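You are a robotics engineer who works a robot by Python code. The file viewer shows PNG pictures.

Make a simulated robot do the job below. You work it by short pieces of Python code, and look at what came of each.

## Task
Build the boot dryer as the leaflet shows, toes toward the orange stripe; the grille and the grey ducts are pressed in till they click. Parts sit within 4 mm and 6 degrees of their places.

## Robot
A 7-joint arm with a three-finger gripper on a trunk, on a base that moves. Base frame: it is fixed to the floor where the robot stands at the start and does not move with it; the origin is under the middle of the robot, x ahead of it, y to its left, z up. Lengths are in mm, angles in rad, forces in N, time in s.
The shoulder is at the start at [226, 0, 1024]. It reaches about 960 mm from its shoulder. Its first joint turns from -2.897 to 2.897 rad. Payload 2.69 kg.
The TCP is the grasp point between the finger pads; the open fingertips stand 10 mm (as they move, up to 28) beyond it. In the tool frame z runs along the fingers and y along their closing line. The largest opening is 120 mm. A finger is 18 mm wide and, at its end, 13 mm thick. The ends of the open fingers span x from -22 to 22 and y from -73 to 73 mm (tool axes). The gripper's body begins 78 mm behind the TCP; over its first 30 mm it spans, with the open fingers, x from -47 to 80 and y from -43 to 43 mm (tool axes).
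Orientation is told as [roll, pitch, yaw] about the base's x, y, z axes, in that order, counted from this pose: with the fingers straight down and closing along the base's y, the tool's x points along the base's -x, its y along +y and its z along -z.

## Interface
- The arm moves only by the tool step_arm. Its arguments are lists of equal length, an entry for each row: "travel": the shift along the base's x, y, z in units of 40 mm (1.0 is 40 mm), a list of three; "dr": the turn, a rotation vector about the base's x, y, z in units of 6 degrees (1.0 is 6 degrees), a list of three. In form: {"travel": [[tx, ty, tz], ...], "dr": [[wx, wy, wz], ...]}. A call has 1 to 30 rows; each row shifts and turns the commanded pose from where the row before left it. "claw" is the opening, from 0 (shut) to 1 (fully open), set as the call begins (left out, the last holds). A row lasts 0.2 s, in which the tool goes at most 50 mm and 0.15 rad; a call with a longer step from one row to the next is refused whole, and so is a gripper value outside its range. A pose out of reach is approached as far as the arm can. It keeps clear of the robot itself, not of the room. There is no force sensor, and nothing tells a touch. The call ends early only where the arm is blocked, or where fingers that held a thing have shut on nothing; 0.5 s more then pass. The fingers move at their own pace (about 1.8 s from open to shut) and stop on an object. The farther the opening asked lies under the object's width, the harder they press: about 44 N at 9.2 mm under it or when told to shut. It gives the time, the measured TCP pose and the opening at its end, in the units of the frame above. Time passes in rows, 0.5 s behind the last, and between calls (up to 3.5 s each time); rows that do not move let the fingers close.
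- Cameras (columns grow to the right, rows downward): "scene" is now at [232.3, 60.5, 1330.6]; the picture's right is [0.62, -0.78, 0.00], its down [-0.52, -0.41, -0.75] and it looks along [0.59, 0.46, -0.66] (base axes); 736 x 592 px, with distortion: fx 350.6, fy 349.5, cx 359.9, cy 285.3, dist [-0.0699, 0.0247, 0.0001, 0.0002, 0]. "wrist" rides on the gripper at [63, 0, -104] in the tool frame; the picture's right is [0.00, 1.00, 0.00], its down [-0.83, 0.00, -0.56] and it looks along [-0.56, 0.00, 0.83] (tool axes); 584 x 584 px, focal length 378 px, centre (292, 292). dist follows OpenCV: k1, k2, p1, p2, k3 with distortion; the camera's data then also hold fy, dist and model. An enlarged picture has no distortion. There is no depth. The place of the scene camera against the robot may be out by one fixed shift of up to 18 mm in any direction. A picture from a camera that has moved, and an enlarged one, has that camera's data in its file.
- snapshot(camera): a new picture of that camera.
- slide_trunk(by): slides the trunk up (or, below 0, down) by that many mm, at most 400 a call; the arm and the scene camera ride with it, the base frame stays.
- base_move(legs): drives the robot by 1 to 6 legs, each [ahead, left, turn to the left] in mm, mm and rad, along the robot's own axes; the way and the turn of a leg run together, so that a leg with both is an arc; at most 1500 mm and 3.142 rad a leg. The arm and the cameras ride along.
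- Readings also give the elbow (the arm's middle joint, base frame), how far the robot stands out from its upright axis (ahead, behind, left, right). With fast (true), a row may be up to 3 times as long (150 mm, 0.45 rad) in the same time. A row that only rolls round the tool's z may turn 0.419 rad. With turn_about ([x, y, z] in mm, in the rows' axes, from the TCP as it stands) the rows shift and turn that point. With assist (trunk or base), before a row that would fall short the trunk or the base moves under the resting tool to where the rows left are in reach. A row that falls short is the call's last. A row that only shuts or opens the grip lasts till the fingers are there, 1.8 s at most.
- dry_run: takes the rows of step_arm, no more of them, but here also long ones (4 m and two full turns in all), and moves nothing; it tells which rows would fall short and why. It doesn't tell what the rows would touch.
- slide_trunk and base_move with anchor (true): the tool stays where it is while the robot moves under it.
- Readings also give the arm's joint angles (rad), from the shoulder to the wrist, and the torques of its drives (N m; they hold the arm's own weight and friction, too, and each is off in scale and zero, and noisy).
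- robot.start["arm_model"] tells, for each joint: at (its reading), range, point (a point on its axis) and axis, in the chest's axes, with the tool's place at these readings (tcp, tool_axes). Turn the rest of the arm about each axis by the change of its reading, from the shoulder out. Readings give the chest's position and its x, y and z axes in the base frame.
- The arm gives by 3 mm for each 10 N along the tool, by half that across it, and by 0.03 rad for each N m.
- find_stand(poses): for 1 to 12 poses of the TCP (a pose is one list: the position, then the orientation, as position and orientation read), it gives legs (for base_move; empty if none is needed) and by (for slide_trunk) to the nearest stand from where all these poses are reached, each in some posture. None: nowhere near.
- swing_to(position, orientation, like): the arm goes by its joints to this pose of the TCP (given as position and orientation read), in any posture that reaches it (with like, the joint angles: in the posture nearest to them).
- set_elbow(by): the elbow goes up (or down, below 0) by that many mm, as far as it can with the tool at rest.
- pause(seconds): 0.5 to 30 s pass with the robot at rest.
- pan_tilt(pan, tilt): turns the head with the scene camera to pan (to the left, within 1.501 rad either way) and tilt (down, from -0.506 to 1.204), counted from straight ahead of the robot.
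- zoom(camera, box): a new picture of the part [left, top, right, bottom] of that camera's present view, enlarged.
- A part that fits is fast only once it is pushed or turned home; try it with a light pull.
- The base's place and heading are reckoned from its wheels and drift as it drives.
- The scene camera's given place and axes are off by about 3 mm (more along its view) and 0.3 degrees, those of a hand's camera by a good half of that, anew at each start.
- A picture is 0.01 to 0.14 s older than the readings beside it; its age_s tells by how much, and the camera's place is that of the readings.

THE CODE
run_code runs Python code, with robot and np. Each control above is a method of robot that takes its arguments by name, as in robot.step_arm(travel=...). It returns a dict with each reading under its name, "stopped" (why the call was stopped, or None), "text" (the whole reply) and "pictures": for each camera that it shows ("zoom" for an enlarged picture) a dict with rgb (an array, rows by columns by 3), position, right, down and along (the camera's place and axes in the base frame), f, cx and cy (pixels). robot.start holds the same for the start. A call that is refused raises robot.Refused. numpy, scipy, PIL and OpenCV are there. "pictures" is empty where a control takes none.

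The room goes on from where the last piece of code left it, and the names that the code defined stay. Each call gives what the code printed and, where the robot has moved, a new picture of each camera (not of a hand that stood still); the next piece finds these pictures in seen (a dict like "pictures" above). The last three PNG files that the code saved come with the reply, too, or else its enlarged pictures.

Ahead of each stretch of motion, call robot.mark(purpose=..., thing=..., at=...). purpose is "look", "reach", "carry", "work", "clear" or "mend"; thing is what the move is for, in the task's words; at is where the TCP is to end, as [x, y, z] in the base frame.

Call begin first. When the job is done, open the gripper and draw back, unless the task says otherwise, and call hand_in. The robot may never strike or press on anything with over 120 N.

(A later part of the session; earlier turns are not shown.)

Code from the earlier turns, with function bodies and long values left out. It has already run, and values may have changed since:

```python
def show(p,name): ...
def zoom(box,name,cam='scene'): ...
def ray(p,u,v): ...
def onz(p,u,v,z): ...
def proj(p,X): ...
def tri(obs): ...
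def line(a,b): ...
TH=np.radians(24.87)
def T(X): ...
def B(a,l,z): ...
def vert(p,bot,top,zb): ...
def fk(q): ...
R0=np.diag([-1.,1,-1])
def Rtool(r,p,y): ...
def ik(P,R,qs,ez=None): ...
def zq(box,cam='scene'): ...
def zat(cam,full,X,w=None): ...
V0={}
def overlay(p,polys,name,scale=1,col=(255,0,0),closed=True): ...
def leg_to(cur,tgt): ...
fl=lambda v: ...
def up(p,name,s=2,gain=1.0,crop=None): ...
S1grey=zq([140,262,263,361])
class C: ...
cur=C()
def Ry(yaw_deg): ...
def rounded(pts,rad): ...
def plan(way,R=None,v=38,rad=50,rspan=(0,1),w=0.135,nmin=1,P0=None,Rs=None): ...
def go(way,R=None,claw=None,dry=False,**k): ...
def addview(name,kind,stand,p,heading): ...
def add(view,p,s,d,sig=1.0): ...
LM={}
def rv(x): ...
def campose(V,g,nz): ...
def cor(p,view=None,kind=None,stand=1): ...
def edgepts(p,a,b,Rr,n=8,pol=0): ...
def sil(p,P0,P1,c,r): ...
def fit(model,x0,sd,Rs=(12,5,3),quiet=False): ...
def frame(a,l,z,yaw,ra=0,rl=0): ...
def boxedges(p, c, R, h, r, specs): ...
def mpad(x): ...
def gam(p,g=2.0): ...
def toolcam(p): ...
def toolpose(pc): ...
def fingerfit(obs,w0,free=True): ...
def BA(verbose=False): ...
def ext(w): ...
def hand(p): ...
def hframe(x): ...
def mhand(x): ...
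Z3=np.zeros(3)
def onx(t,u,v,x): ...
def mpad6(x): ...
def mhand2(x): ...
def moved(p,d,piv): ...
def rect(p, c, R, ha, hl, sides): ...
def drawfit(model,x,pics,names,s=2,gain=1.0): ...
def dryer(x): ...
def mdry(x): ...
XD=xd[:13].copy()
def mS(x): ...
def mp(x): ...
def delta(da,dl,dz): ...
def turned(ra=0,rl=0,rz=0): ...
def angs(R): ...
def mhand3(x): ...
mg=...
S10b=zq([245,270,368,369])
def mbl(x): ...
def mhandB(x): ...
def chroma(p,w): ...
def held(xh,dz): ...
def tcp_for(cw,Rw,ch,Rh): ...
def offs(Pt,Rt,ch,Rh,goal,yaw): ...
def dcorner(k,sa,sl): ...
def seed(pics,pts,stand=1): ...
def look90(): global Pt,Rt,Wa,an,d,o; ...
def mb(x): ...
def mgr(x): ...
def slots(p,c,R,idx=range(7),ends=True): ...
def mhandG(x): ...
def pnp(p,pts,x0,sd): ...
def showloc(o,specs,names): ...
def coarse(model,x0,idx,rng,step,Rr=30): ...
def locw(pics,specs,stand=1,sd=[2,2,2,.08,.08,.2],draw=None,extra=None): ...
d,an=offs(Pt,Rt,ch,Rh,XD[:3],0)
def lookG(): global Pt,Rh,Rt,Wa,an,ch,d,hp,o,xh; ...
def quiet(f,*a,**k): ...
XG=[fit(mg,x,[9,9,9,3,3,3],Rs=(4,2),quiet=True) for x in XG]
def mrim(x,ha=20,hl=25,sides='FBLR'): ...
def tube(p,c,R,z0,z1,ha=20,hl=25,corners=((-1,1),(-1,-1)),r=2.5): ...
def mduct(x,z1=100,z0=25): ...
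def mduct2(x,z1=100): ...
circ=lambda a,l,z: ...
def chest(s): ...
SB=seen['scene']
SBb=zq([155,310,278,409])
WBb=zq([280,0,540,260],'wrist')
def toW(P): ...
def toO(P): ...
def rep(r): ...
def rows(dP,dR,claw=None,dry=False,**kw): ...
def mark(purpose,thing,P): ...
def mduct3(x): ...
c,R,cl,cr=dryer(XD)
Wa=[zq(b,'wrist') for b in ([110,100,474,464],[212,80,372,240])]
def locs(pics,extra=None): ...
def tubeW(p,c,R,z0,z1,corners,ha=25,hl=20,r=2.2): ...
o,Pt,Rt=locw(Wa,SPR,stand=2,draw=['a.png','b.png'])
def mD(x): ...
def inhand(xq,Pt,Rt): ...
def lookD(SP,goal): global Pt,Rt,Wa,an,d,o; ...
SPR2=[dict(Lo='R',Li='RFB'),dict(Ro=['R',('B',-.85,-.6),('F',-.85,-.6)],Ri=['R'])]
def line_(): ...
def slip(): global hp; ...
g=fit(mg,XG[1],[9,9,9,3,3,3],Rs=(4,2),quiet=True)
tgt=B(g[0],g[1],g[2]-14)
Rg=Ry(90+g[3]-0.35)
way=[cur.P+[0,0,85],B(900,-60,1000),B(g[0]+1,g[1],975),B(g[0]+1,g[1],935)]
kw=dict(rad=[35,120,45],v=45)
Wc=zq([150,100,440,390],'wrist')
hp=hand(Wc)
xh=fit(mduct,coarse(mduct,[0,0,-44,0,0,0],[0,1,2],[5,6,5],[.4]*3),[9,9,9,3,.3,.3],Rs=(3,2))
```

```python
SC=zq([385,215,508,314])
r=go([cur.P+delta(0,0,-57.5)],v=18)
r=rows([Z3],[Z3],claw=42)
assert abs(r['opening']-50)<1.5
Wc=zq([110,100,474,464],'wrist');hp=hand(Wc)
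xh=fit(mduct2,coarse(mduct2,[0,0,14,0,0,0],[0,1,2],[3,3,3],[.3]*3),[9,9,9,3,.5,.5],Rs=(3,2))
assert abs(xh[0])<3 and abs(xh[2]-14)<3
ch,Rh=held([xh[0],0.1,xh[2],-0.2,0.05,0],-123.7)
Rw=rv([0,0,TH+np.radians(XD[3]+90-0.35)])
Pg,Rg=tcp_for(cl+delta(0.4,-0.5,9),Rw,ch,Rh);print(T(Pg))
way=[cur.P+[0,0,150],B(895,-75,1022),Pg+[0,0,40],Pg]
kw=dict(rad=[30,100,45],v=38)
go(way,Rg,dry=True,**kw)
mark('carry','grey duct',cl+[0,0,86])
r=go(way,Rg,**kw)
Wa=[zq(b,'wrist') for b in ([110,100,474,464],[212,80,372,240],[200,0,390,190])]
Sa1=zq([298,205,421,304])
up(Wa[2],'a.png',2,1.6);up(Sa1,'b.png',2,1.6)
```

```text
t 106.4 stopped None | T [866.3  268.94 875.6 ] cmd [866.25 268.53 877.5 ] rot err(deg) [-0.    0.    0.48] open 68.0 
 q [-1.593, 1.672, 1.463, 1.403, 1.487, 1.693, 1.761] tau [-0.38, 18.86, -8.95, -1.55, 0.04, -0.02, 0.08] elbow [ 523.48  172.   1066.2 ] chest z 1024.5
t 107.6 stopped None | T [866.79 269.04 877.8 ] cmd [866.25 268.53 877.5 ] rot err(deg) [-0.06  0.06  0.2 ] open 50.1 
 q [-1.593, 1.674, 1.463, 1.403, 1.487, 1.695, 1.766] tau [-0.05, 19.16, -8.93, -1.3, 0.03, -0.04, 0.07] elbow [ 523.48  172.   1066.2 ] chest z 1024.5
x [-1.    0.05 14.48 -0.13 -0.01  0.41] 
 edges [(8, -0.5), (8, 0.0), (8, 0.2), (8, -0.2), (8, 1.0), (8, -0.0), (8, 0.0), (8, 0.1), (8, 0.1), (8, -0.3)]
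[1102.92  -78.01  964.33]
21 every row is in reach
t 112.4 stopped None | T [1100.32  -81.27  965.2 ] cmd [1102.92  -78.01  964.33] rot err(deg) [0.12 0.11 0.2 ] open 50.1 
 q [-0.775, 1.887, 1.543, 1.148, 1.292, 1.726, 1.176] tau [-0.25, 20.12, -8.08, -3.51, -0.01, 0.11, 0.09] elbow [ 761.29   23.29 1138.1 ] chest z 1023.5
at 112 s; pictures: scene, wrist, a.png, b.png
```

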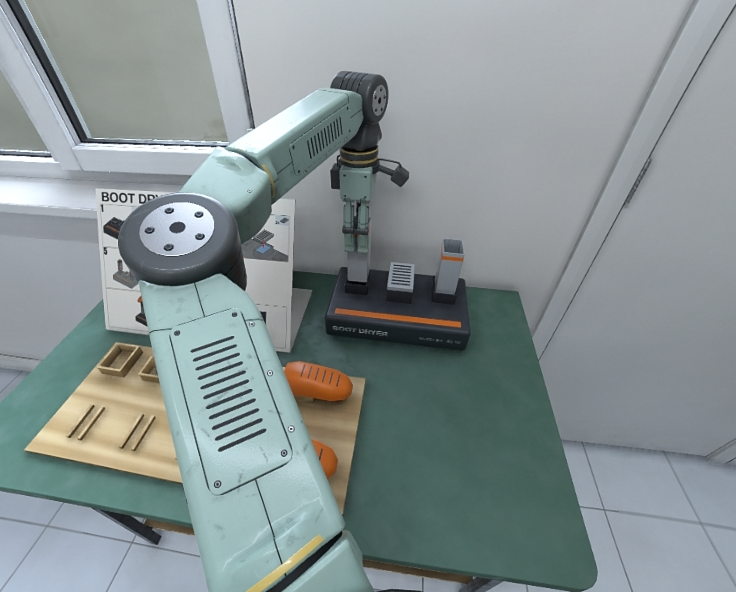

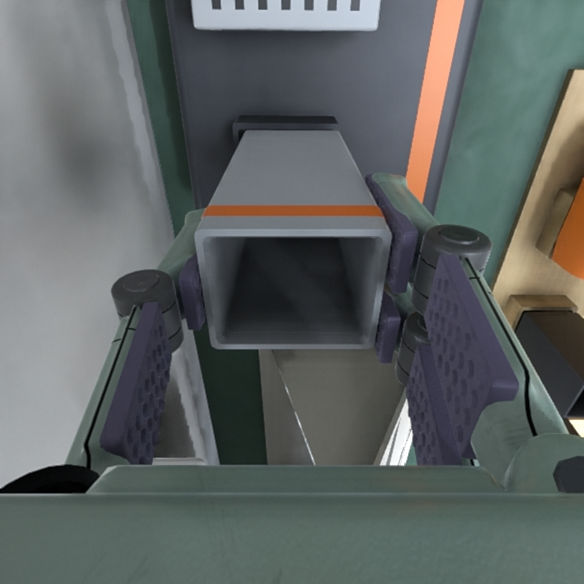

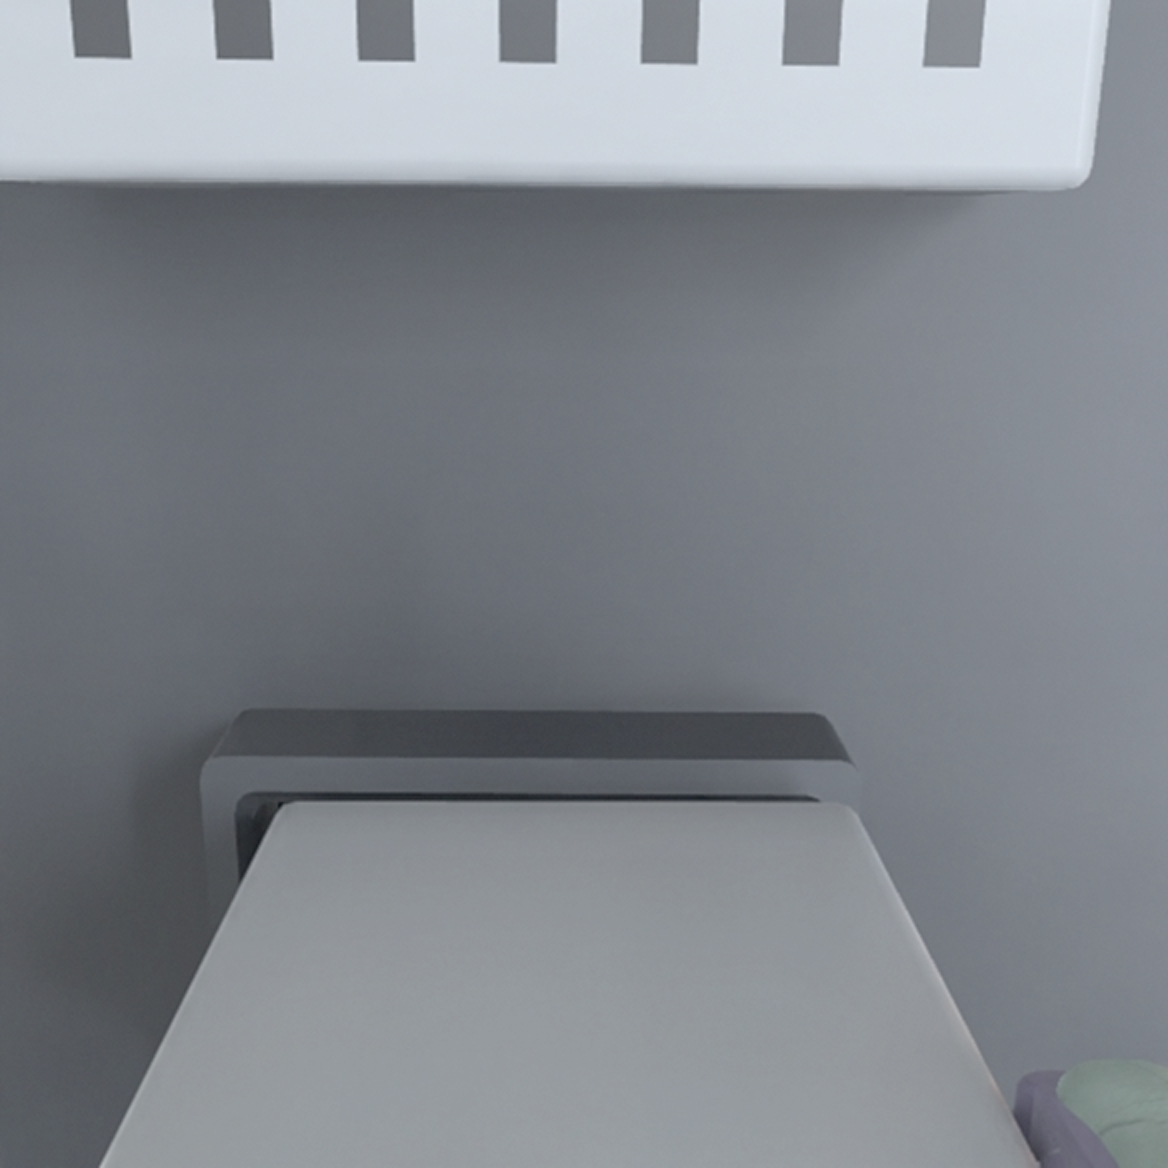

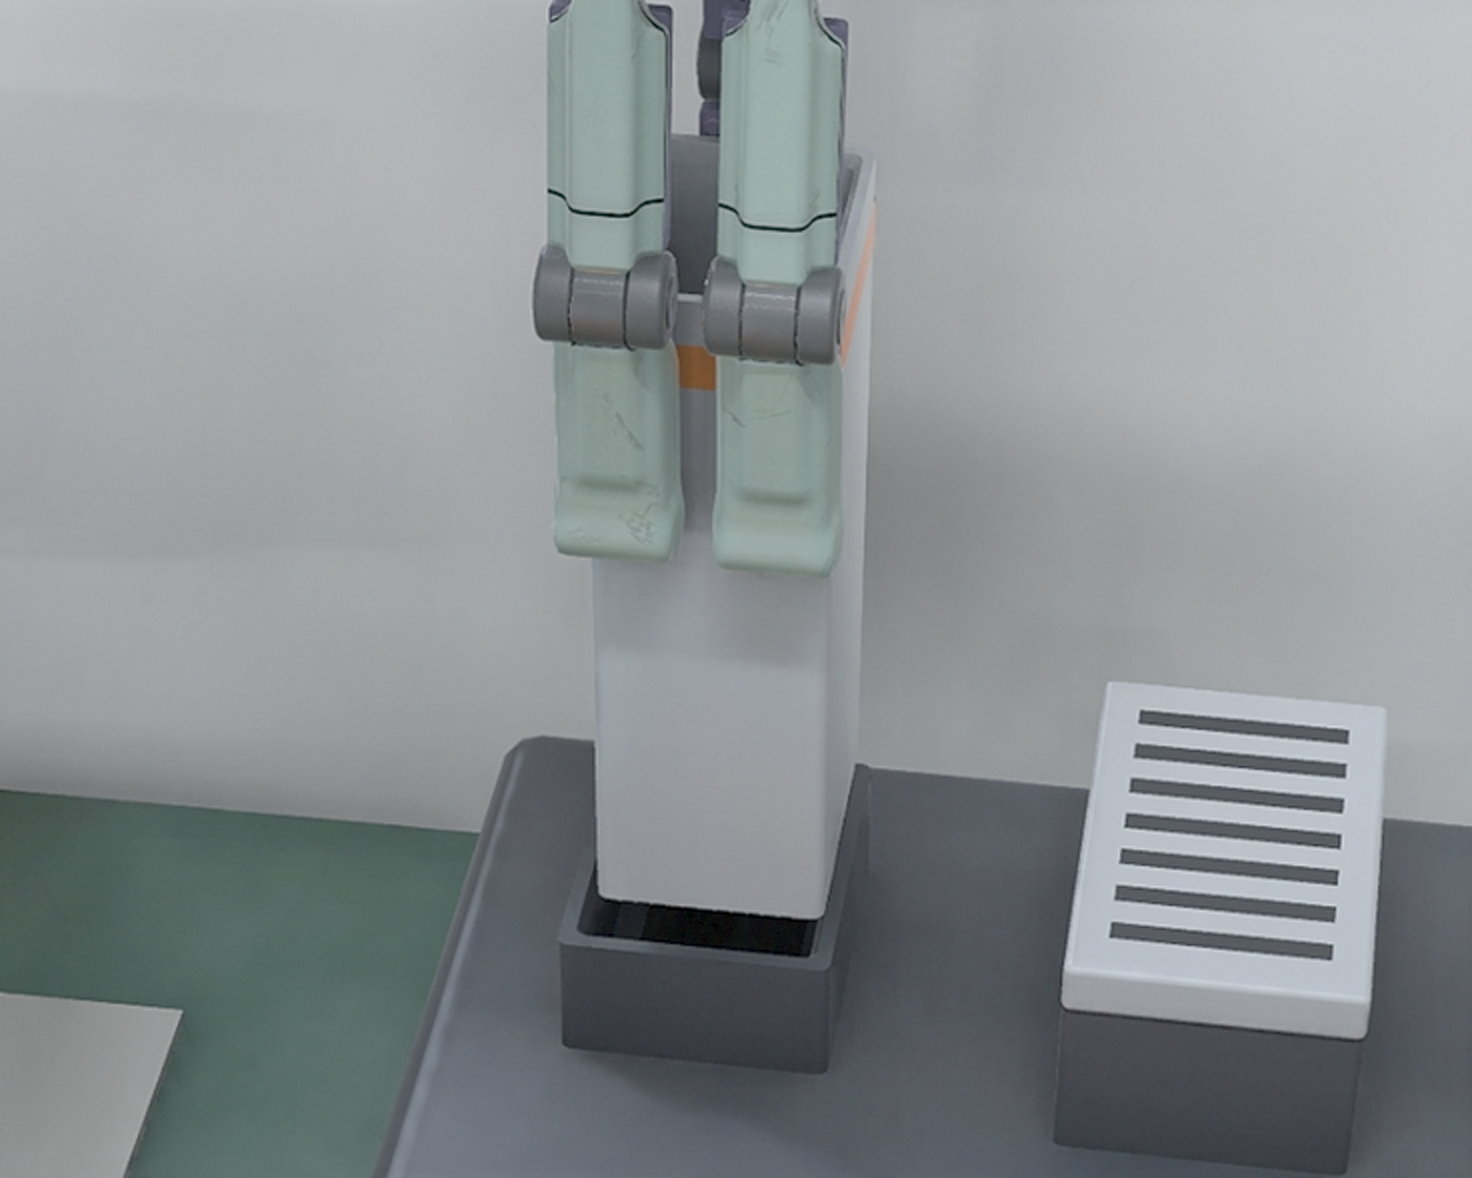

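```python
def gends(q):
    c,R,_,_=dryer(XD);c=c+[0,0,9.95];E=[]
    for a0 in (-30,0,30):
        for s in (-2,2): P=np.array([[a0+s,16,0],[a0+s,18.3,0]])@R.T+c;E.append((q,P[0],P[1]))
        P=np.array([[a0-1.3,19,0],[a0+1.3,19,0]])@R.T+c;E.append((q,P[0],P[1]))
    return E
SPL=[dict(),dict(Lo=['R',('B',-.85,-.6)],Li=['R',('B',-.88,-.72)]),dict(g=gends)]
o,Pt,Rt=locw(Wa,SPL,stand=2,draw=['a.png','b.png'])
s1,=locs([Sa1])
def mD(x):
    c,R=frame(*x[:6]);Ld=x[6];top=c+R[:,2]*Ld
    E=rect(o[0],top,R,25,20,'RL')+rect(o[0],top,R,23.1,18.1,'FB')+rect(o[1],c,R,25,20,'R')+tubeW(o[1],c,R,3,65,[(1,-1),(-1,-1)])
    E+=rect(s1,c,R,25,20,'F')+rect(s1,c,R,25,20,[('R',-.85,.5)])+tubeW(s1,c,R,3,30,[(-1,1)])+rect(s1,top,R,25,20,[('B',.4,.7)])
    return E
cb=T(Pt+Rt@R0@ch);print(cb)
xq=fit(mD,coarse(mD,list(cb)+[XD[3],0,0.2,123.7],[0,1,2,4],[1,1,1.5,.4],[.2,.2,.3,.1]),[3,3,3,2,1,1,.2],Rs=(3,2))
drawfit(mD,xq,[s1],['c.png'],s=1)
print('to go',T(cl)-xq[:3],'yaw',XD[3]-xq[3])
```

```text
x [ 0.65 -0.32 -0.21  0.01  0.    0.21] 
 edges [(8, -0.4), (8, -0.5), (8, 0.5), (8, 0.5), (8, -0.3), (8, 0.2), (8, -0.1), (8, -0.0), (8, 0.2), (8, -0.1), (7, 0.0), (7, 0.0), (8, 0.0)]
tool [1099.44  -80.42  965.77] cmd [1102.92  -78.01  964.33] rot [0.17 0.18 0.62]
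scene shift [ 0.03 -0.24]
[1098.98  -81.09  856.55]
x [1099.06  -81.24  856.53   -0.42    0.13    0.19  123.71] 
 edges [(8, -0.2), (8, 0.1), (8, -0.0), (7, -0.0), (8, 0.0), (8, 0.5), (8, -0.5), (8, -0.2), (8, -0.5), (8, -0.5), (8, -0.0)]
to go [  3.33   2.74 -10.42] yaw -0.2096093237973805
at 112 s; pictures: a.png, b.png, c.png
```

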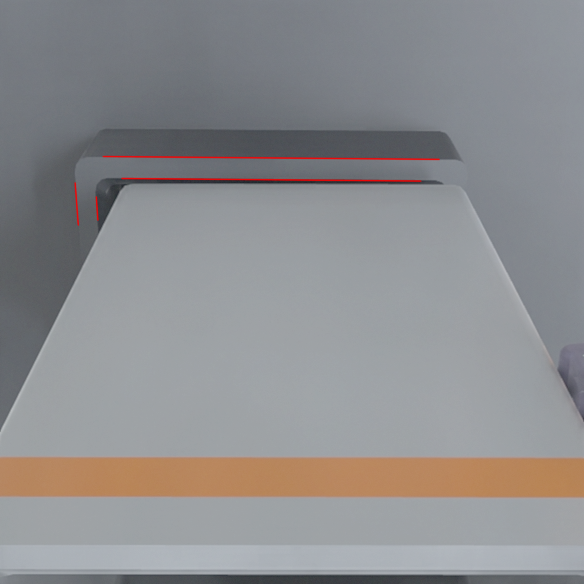

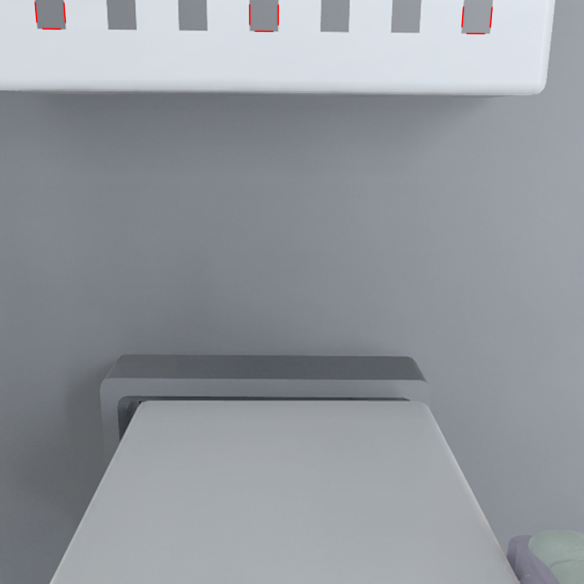

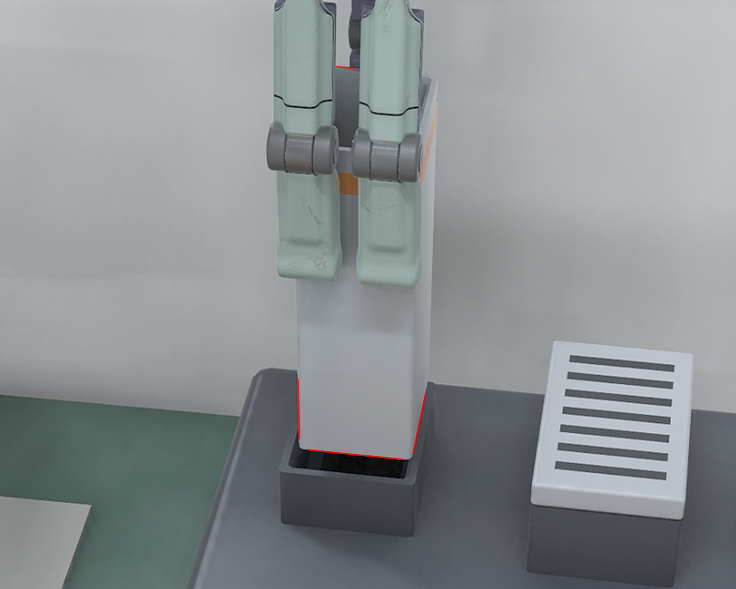

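```python
ch,Rh=inhand(xq,Pt,Rt);print(ch)
r=go([cur.P+delta(1.6,1.3,-3),cur.P+delta(1.6,1.3,-8)],turned(0,0,-0.2),v=3,rad=2,rspan=(0,.5))
def lookD(SP,goal):
    global Wa,o,Pt,Rt,d,an
    Wa=[zq(b,'wrist') for b in ([110,100,474,464],[212,80,372,240],[200,0,390,190])[:len(SP)]]
    o,Pt,Rt=locw(Wa,SP,stand=2,draw=['a.png','b.png'])
    d,an=offs(Pt,Rt,ch,Rh,T(goal),0)
    u,v=proj(SB,goal)[0]
    up(zq([u-61,v-65,u+62,v+34]),'c.png',1,1.5)
SPL=[dict(),dict(Lo=['R',('B',-.85,-.6),('F',-.85,-.6)],Li=['R']),dict(g=gends)]
lookD(SPL,cl)
```

```text
[  -1.15    0.12 -109.24]
t 113.4 stopped None | T [1105.9   -79.43  957.1 ] cmd [1104.52  -76.71  956.33] rot err(deg) [0.12 0.16 0.4 ] open 50.1 
 q [-0.77, 1.874, 1.552, 1.138, 1.302, 1.717, 1.185] tau [-0.68, 20.1, -7.63, -2.82, 0.08, -0.06, 0.01] elbow [ 764.98   24.11 1131.9 ] chest z 1023.5
x [ 2.79  2.02  2.43 -0.    0.    0.17] 
 edges [(8, -0.5), (6, 0.1), 0, (8, 0.5), 0, 0, (2, 0.0), 0, 0, (2, -0.0), 0, 0, 0]
tool [1105.96  -78.01  957.78] cmd [1104.52  -76.71  956.33] rot [0.13 0.24 0.83]
part [1105.46  -78.91  848.54] to go [-3.07  0.41 -2.43] yaw,ra,rl [-0.41  0.09  0.25] (dryer yaw -0.63 )
at 113 s; pictures: scene, wrist, a.png, b.png, c.png
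```

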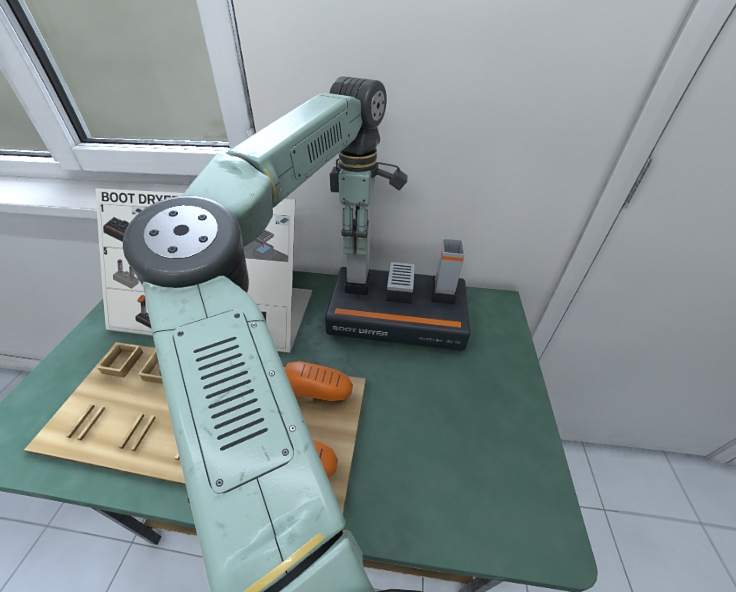

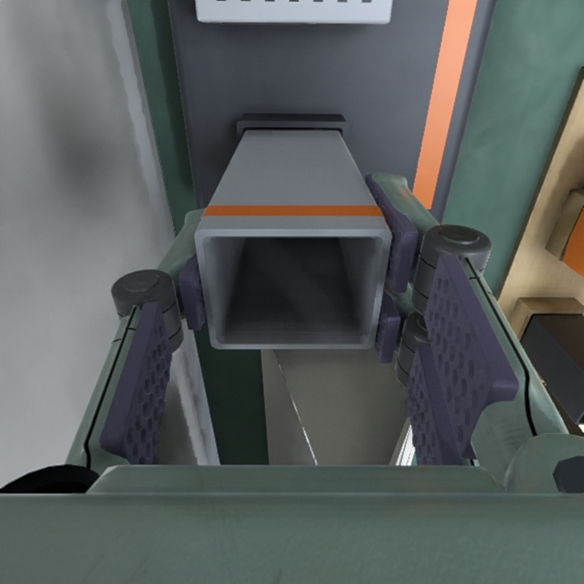

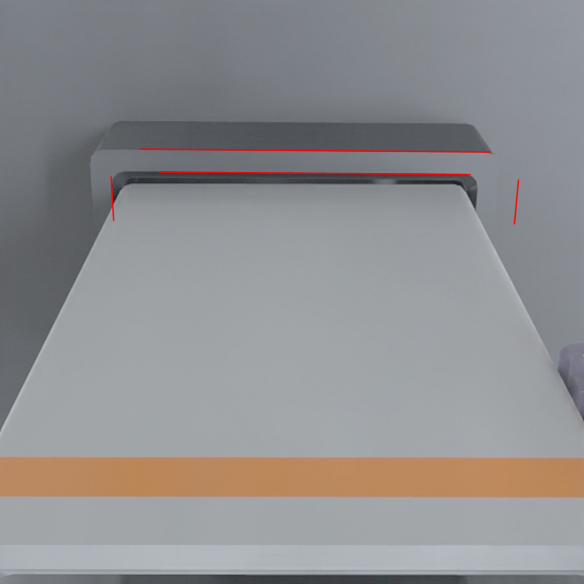

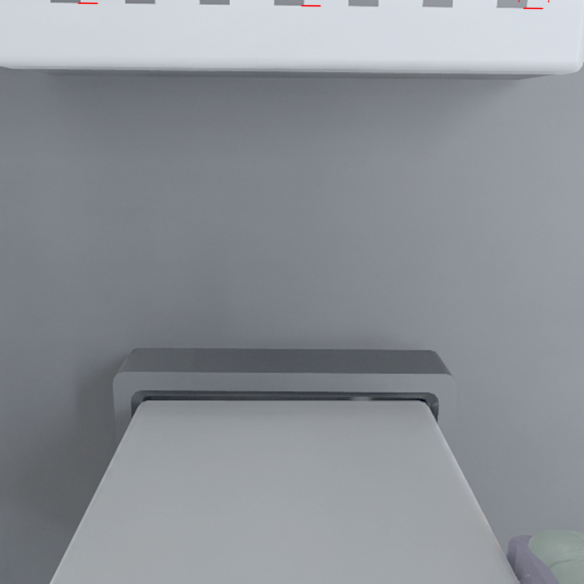

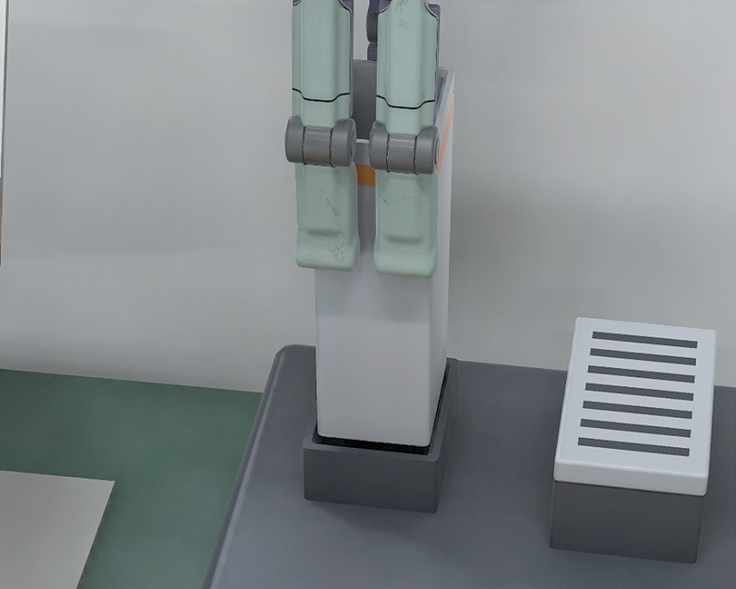

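```python
def stripe(q,t0=0.12,t1=0.42):
    a,b,c_=LM['stripe_FL'],LM['stripe_BL'],LM['stripe_BR'];v=c_-b
    return [(q,a+t0*v,a+t1*v),(q,b+t0*v,b+t1*v)]
def gout(q):
    c,R,_,_=dryer(XD);return boxedges(q,c+[0,0,4.9],R,[40.9,25.85,5],1,[(1,1,1,.75,.95),(1,-1,1,.75,.95)])
def lookD(SP,goal):
    global Wa,o,Pt,Rt,d,an
    Wa=[zq(b,'wrist') for b in ([110,100,474,464],[212,80,372,240],[170,0,510,340])[:len(SP)]]
    o,Pt,Rt=locw(Wa,SP,stand=2,draw=['a.png','b.png'])
    d,an=offs(Pt,Rt,ch,Rh,T(goal),0)
    u,v=proj(SB,goal)[0]
    up(zq([u-61,v-65,u+62,v+34]),'c.png',1,1.5)
SPL=[dict(),dict(Lo=['R',('B',-.85,-.6),('F',-.85,-.6)],Li=['R',('B',-.9,-.8),('F',-.9,-.8)]),dict(g=gout,s=stripe)]
lookD(SPL,cl)
```

```text
x [-0.17  0.91  1.66  0.02 -0.14  0.16] 
 edges [(8, -0.5), (8, -0.5), (5, 1.2), (8, 0.5), (7, 0.2), (8, 0.2), (6, -0.0), (8, 0.5), (8, 0.5), (8, 1.5)]
tool [1102.8   -77.78  957.01] cmd [1104.52  -76.71  956.33] rot [0.09 0.11 0.82]
part [1102.56  -78.75  847.76] to go [-0.17  0.25 -1.66] yaw,ra,rl [-0.42  0.05  0.11] (dryer yaw -0.63 )
at 113 s; pictures: a.png, b.png, c.png
```

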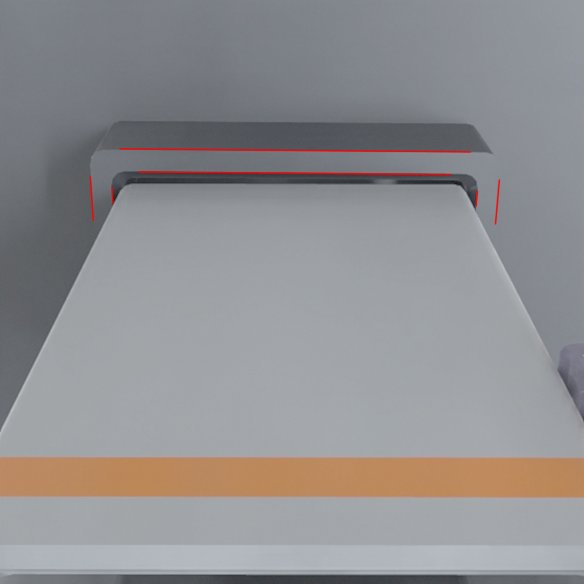

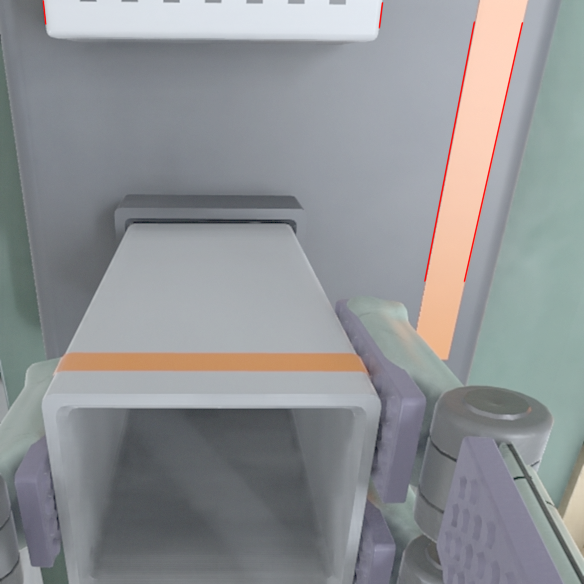

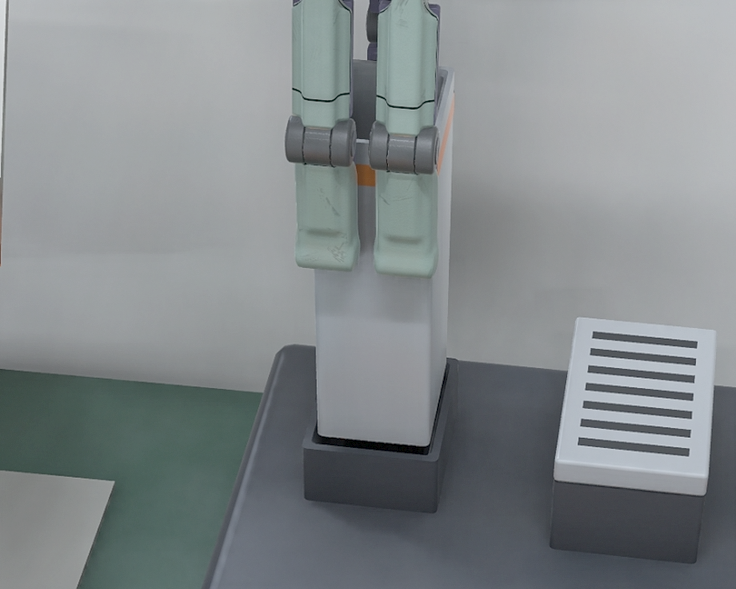

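```python
slip()
mark('work','grey duct',cur.P+[0,0,-25.5])
r=quiet(rows,[delta(-0.3,0,-2),delta(-0.2,-0.2,-3),delta(0,-0.2,-3)],[np.radians([0,0,-0.15]),Z3,Z3]);quiet(lookD,SPL,cl);line_()
assert d[2]>4.5 and r['joint torques'][1]>17.5
r=quiet(rows,[delta(0,0,z) for z in (-4,-6,-5,-4,-3,-3,-2.5,-2)],[Z3]*8);quiet(lookD,SPL,cl);line_();slip()
```

```text
stripe rows 169 185
cmd [1104.02  -77.11  948.33] tool [1102.48  -77.54  948.49] togo [ 0.21 -0.09  6.86] ang [-0.9   0.1   0.14] tau [-0.6, 20.47, -7.84, -2.76, 0.1, -0.09, 0.02] open 50.1
cmd [1104.02  -77.11  918.83] tool [1102.31  -77.28  930.92] togo [ 0.05 -0.47 24.43] ang [-0.89  0.17 -0.03] tau [0.7, 9.38, -1.12, -0.77, -0.25, 0.28, 0.03] open 50.1
stripe rows 170 186
at 116 s; pictures: scene, wrist, a.png, b.png, c.png
```

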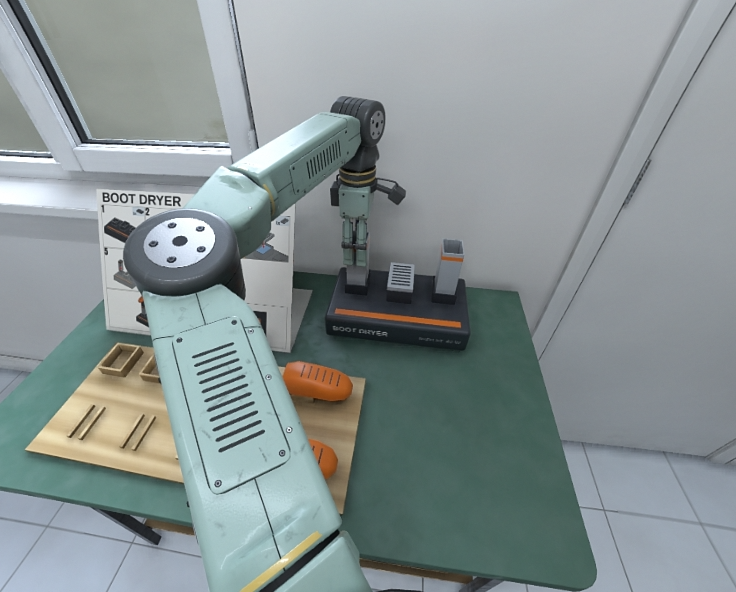

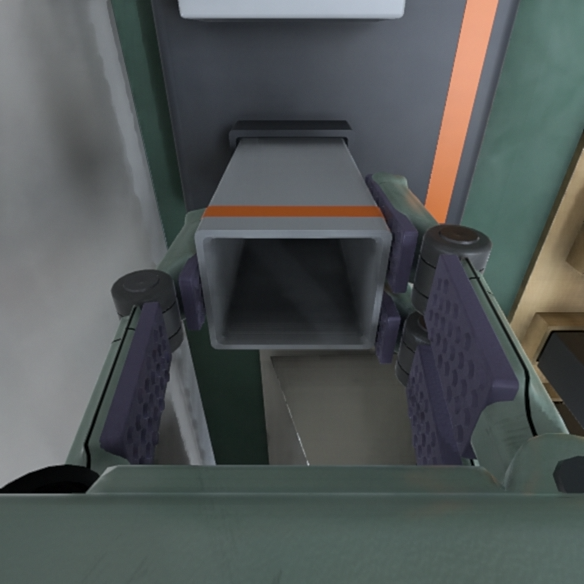

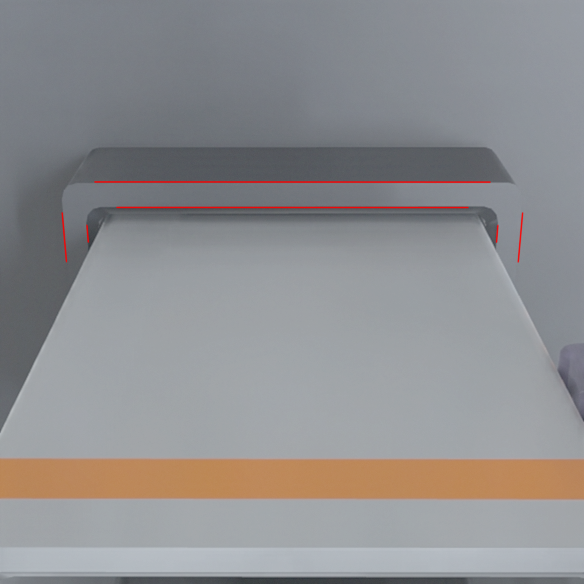

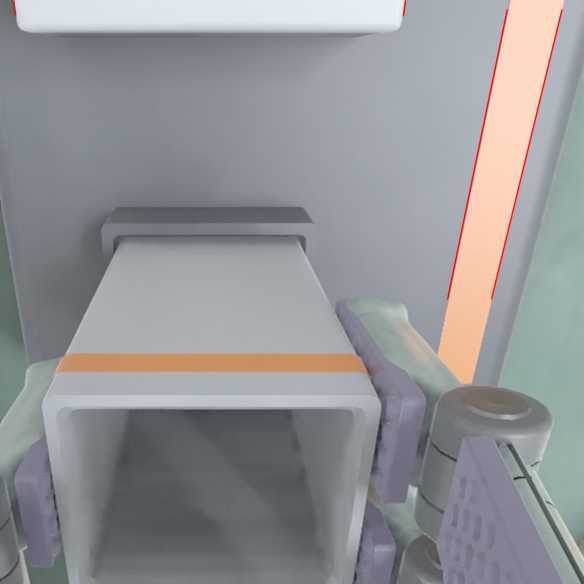

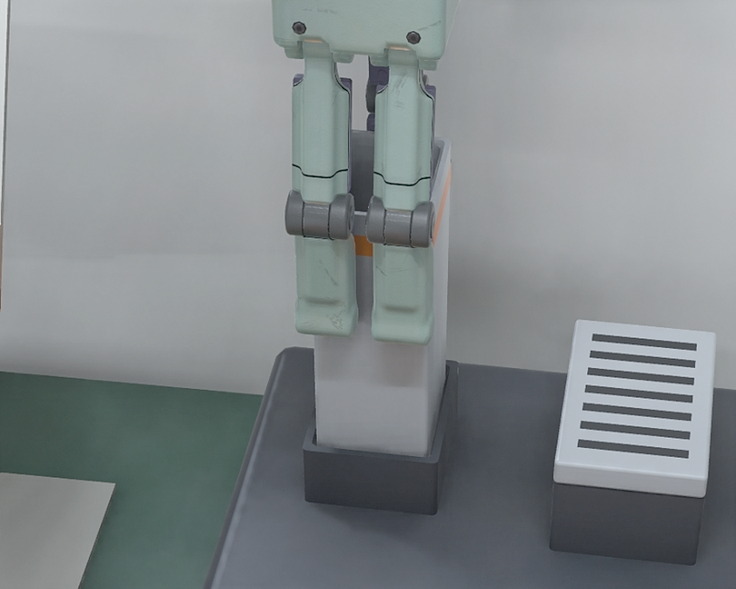

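```python
import inspect
print(T(cur.P))
```

```text
[1104.02  -77.11  918.83]
at 116 s; pictures: none, as the robot has not moved
```

```python
mark('work','grey duct',cur.P+delta(0,0,13))
for dzs in ([3,4,3,1],[1.2],[1.0],[0.8]):
    r=quiet(rows,[delta(0,0,z) for z in dzs],[Z3]*len(dzs)); quiet(lookD,SPL,cl); line_()
    if cur.st['joint torques'][1]>22.0 or d[2]<23.0: break
```

```text
cmd [1104.02  -77.11  929.83] tool [1102.38  -77.25  930.94] togo [ 0.02 -0.46 24.41] ang [-0.93  0.15 -0.01] tau [-0.07, 20.46, -7.7, -3.26, -0.11, 0.29, 0.09] open 50.1
cmd [1104.02  -77.11  931.03] tool [1102.4   -77.29  930.97] togo [ 0.03 -0.47 24.38] ang [-0.89  0.17  0.01] tau [0.79, 21.71, -8.96, -2.44, -0.13, -0.07, -0.01] open 50.1
cmd [1104.02  -77.11  932.03] tool [1102.38  -77.27  930.98] togo [ 0.04 -0.46 24.37] ang [-0.89  0.15  0.  ] tau [-0.11, 23.12, -9.9, -3.12, -0.19, -0.19, 0.06] open 50.1
at 118 s; pictures: scene, wrist, a.png, b.png, c.png
```

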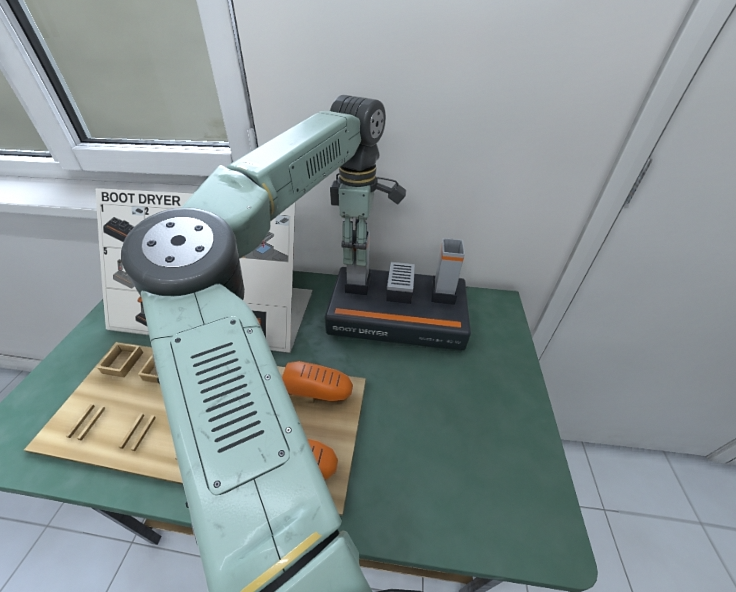

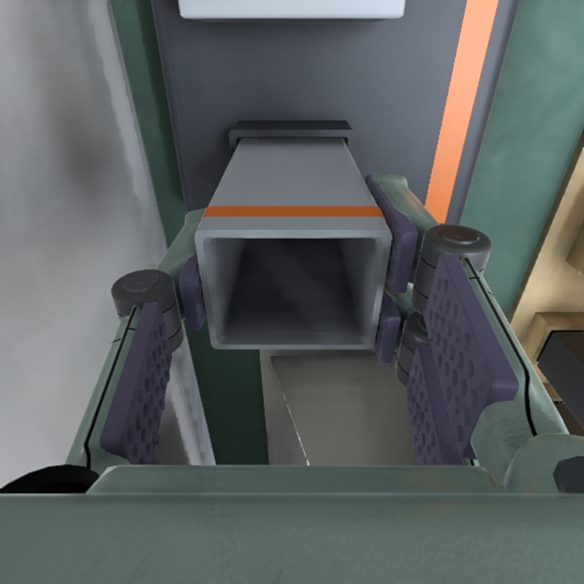

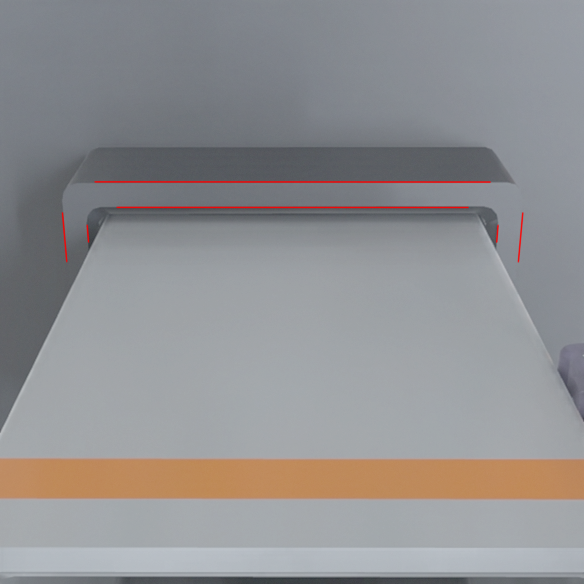

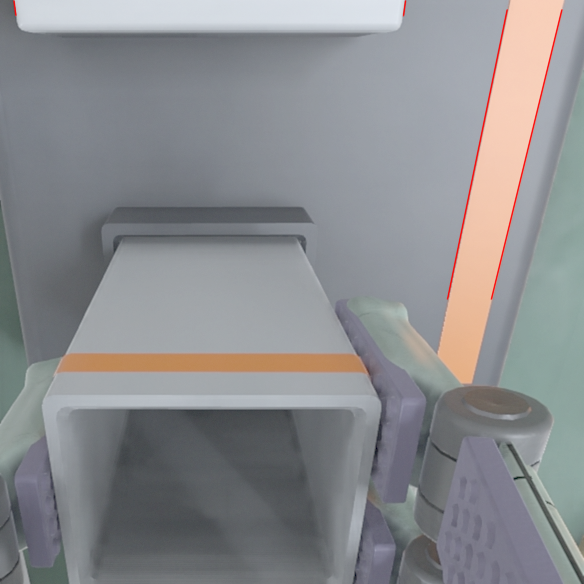

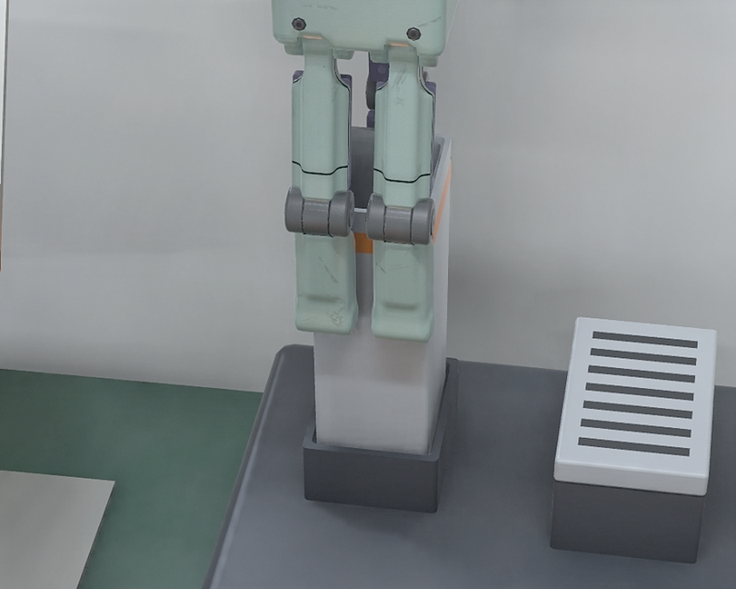

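```python
up(SBb,'a.png',2,1.8); up(S10b,'b.png',2,1.8); up(WBb,'c.png',2,1.8)
```

```text
at 118 s; pictures: a.png, b.png, c.png
```

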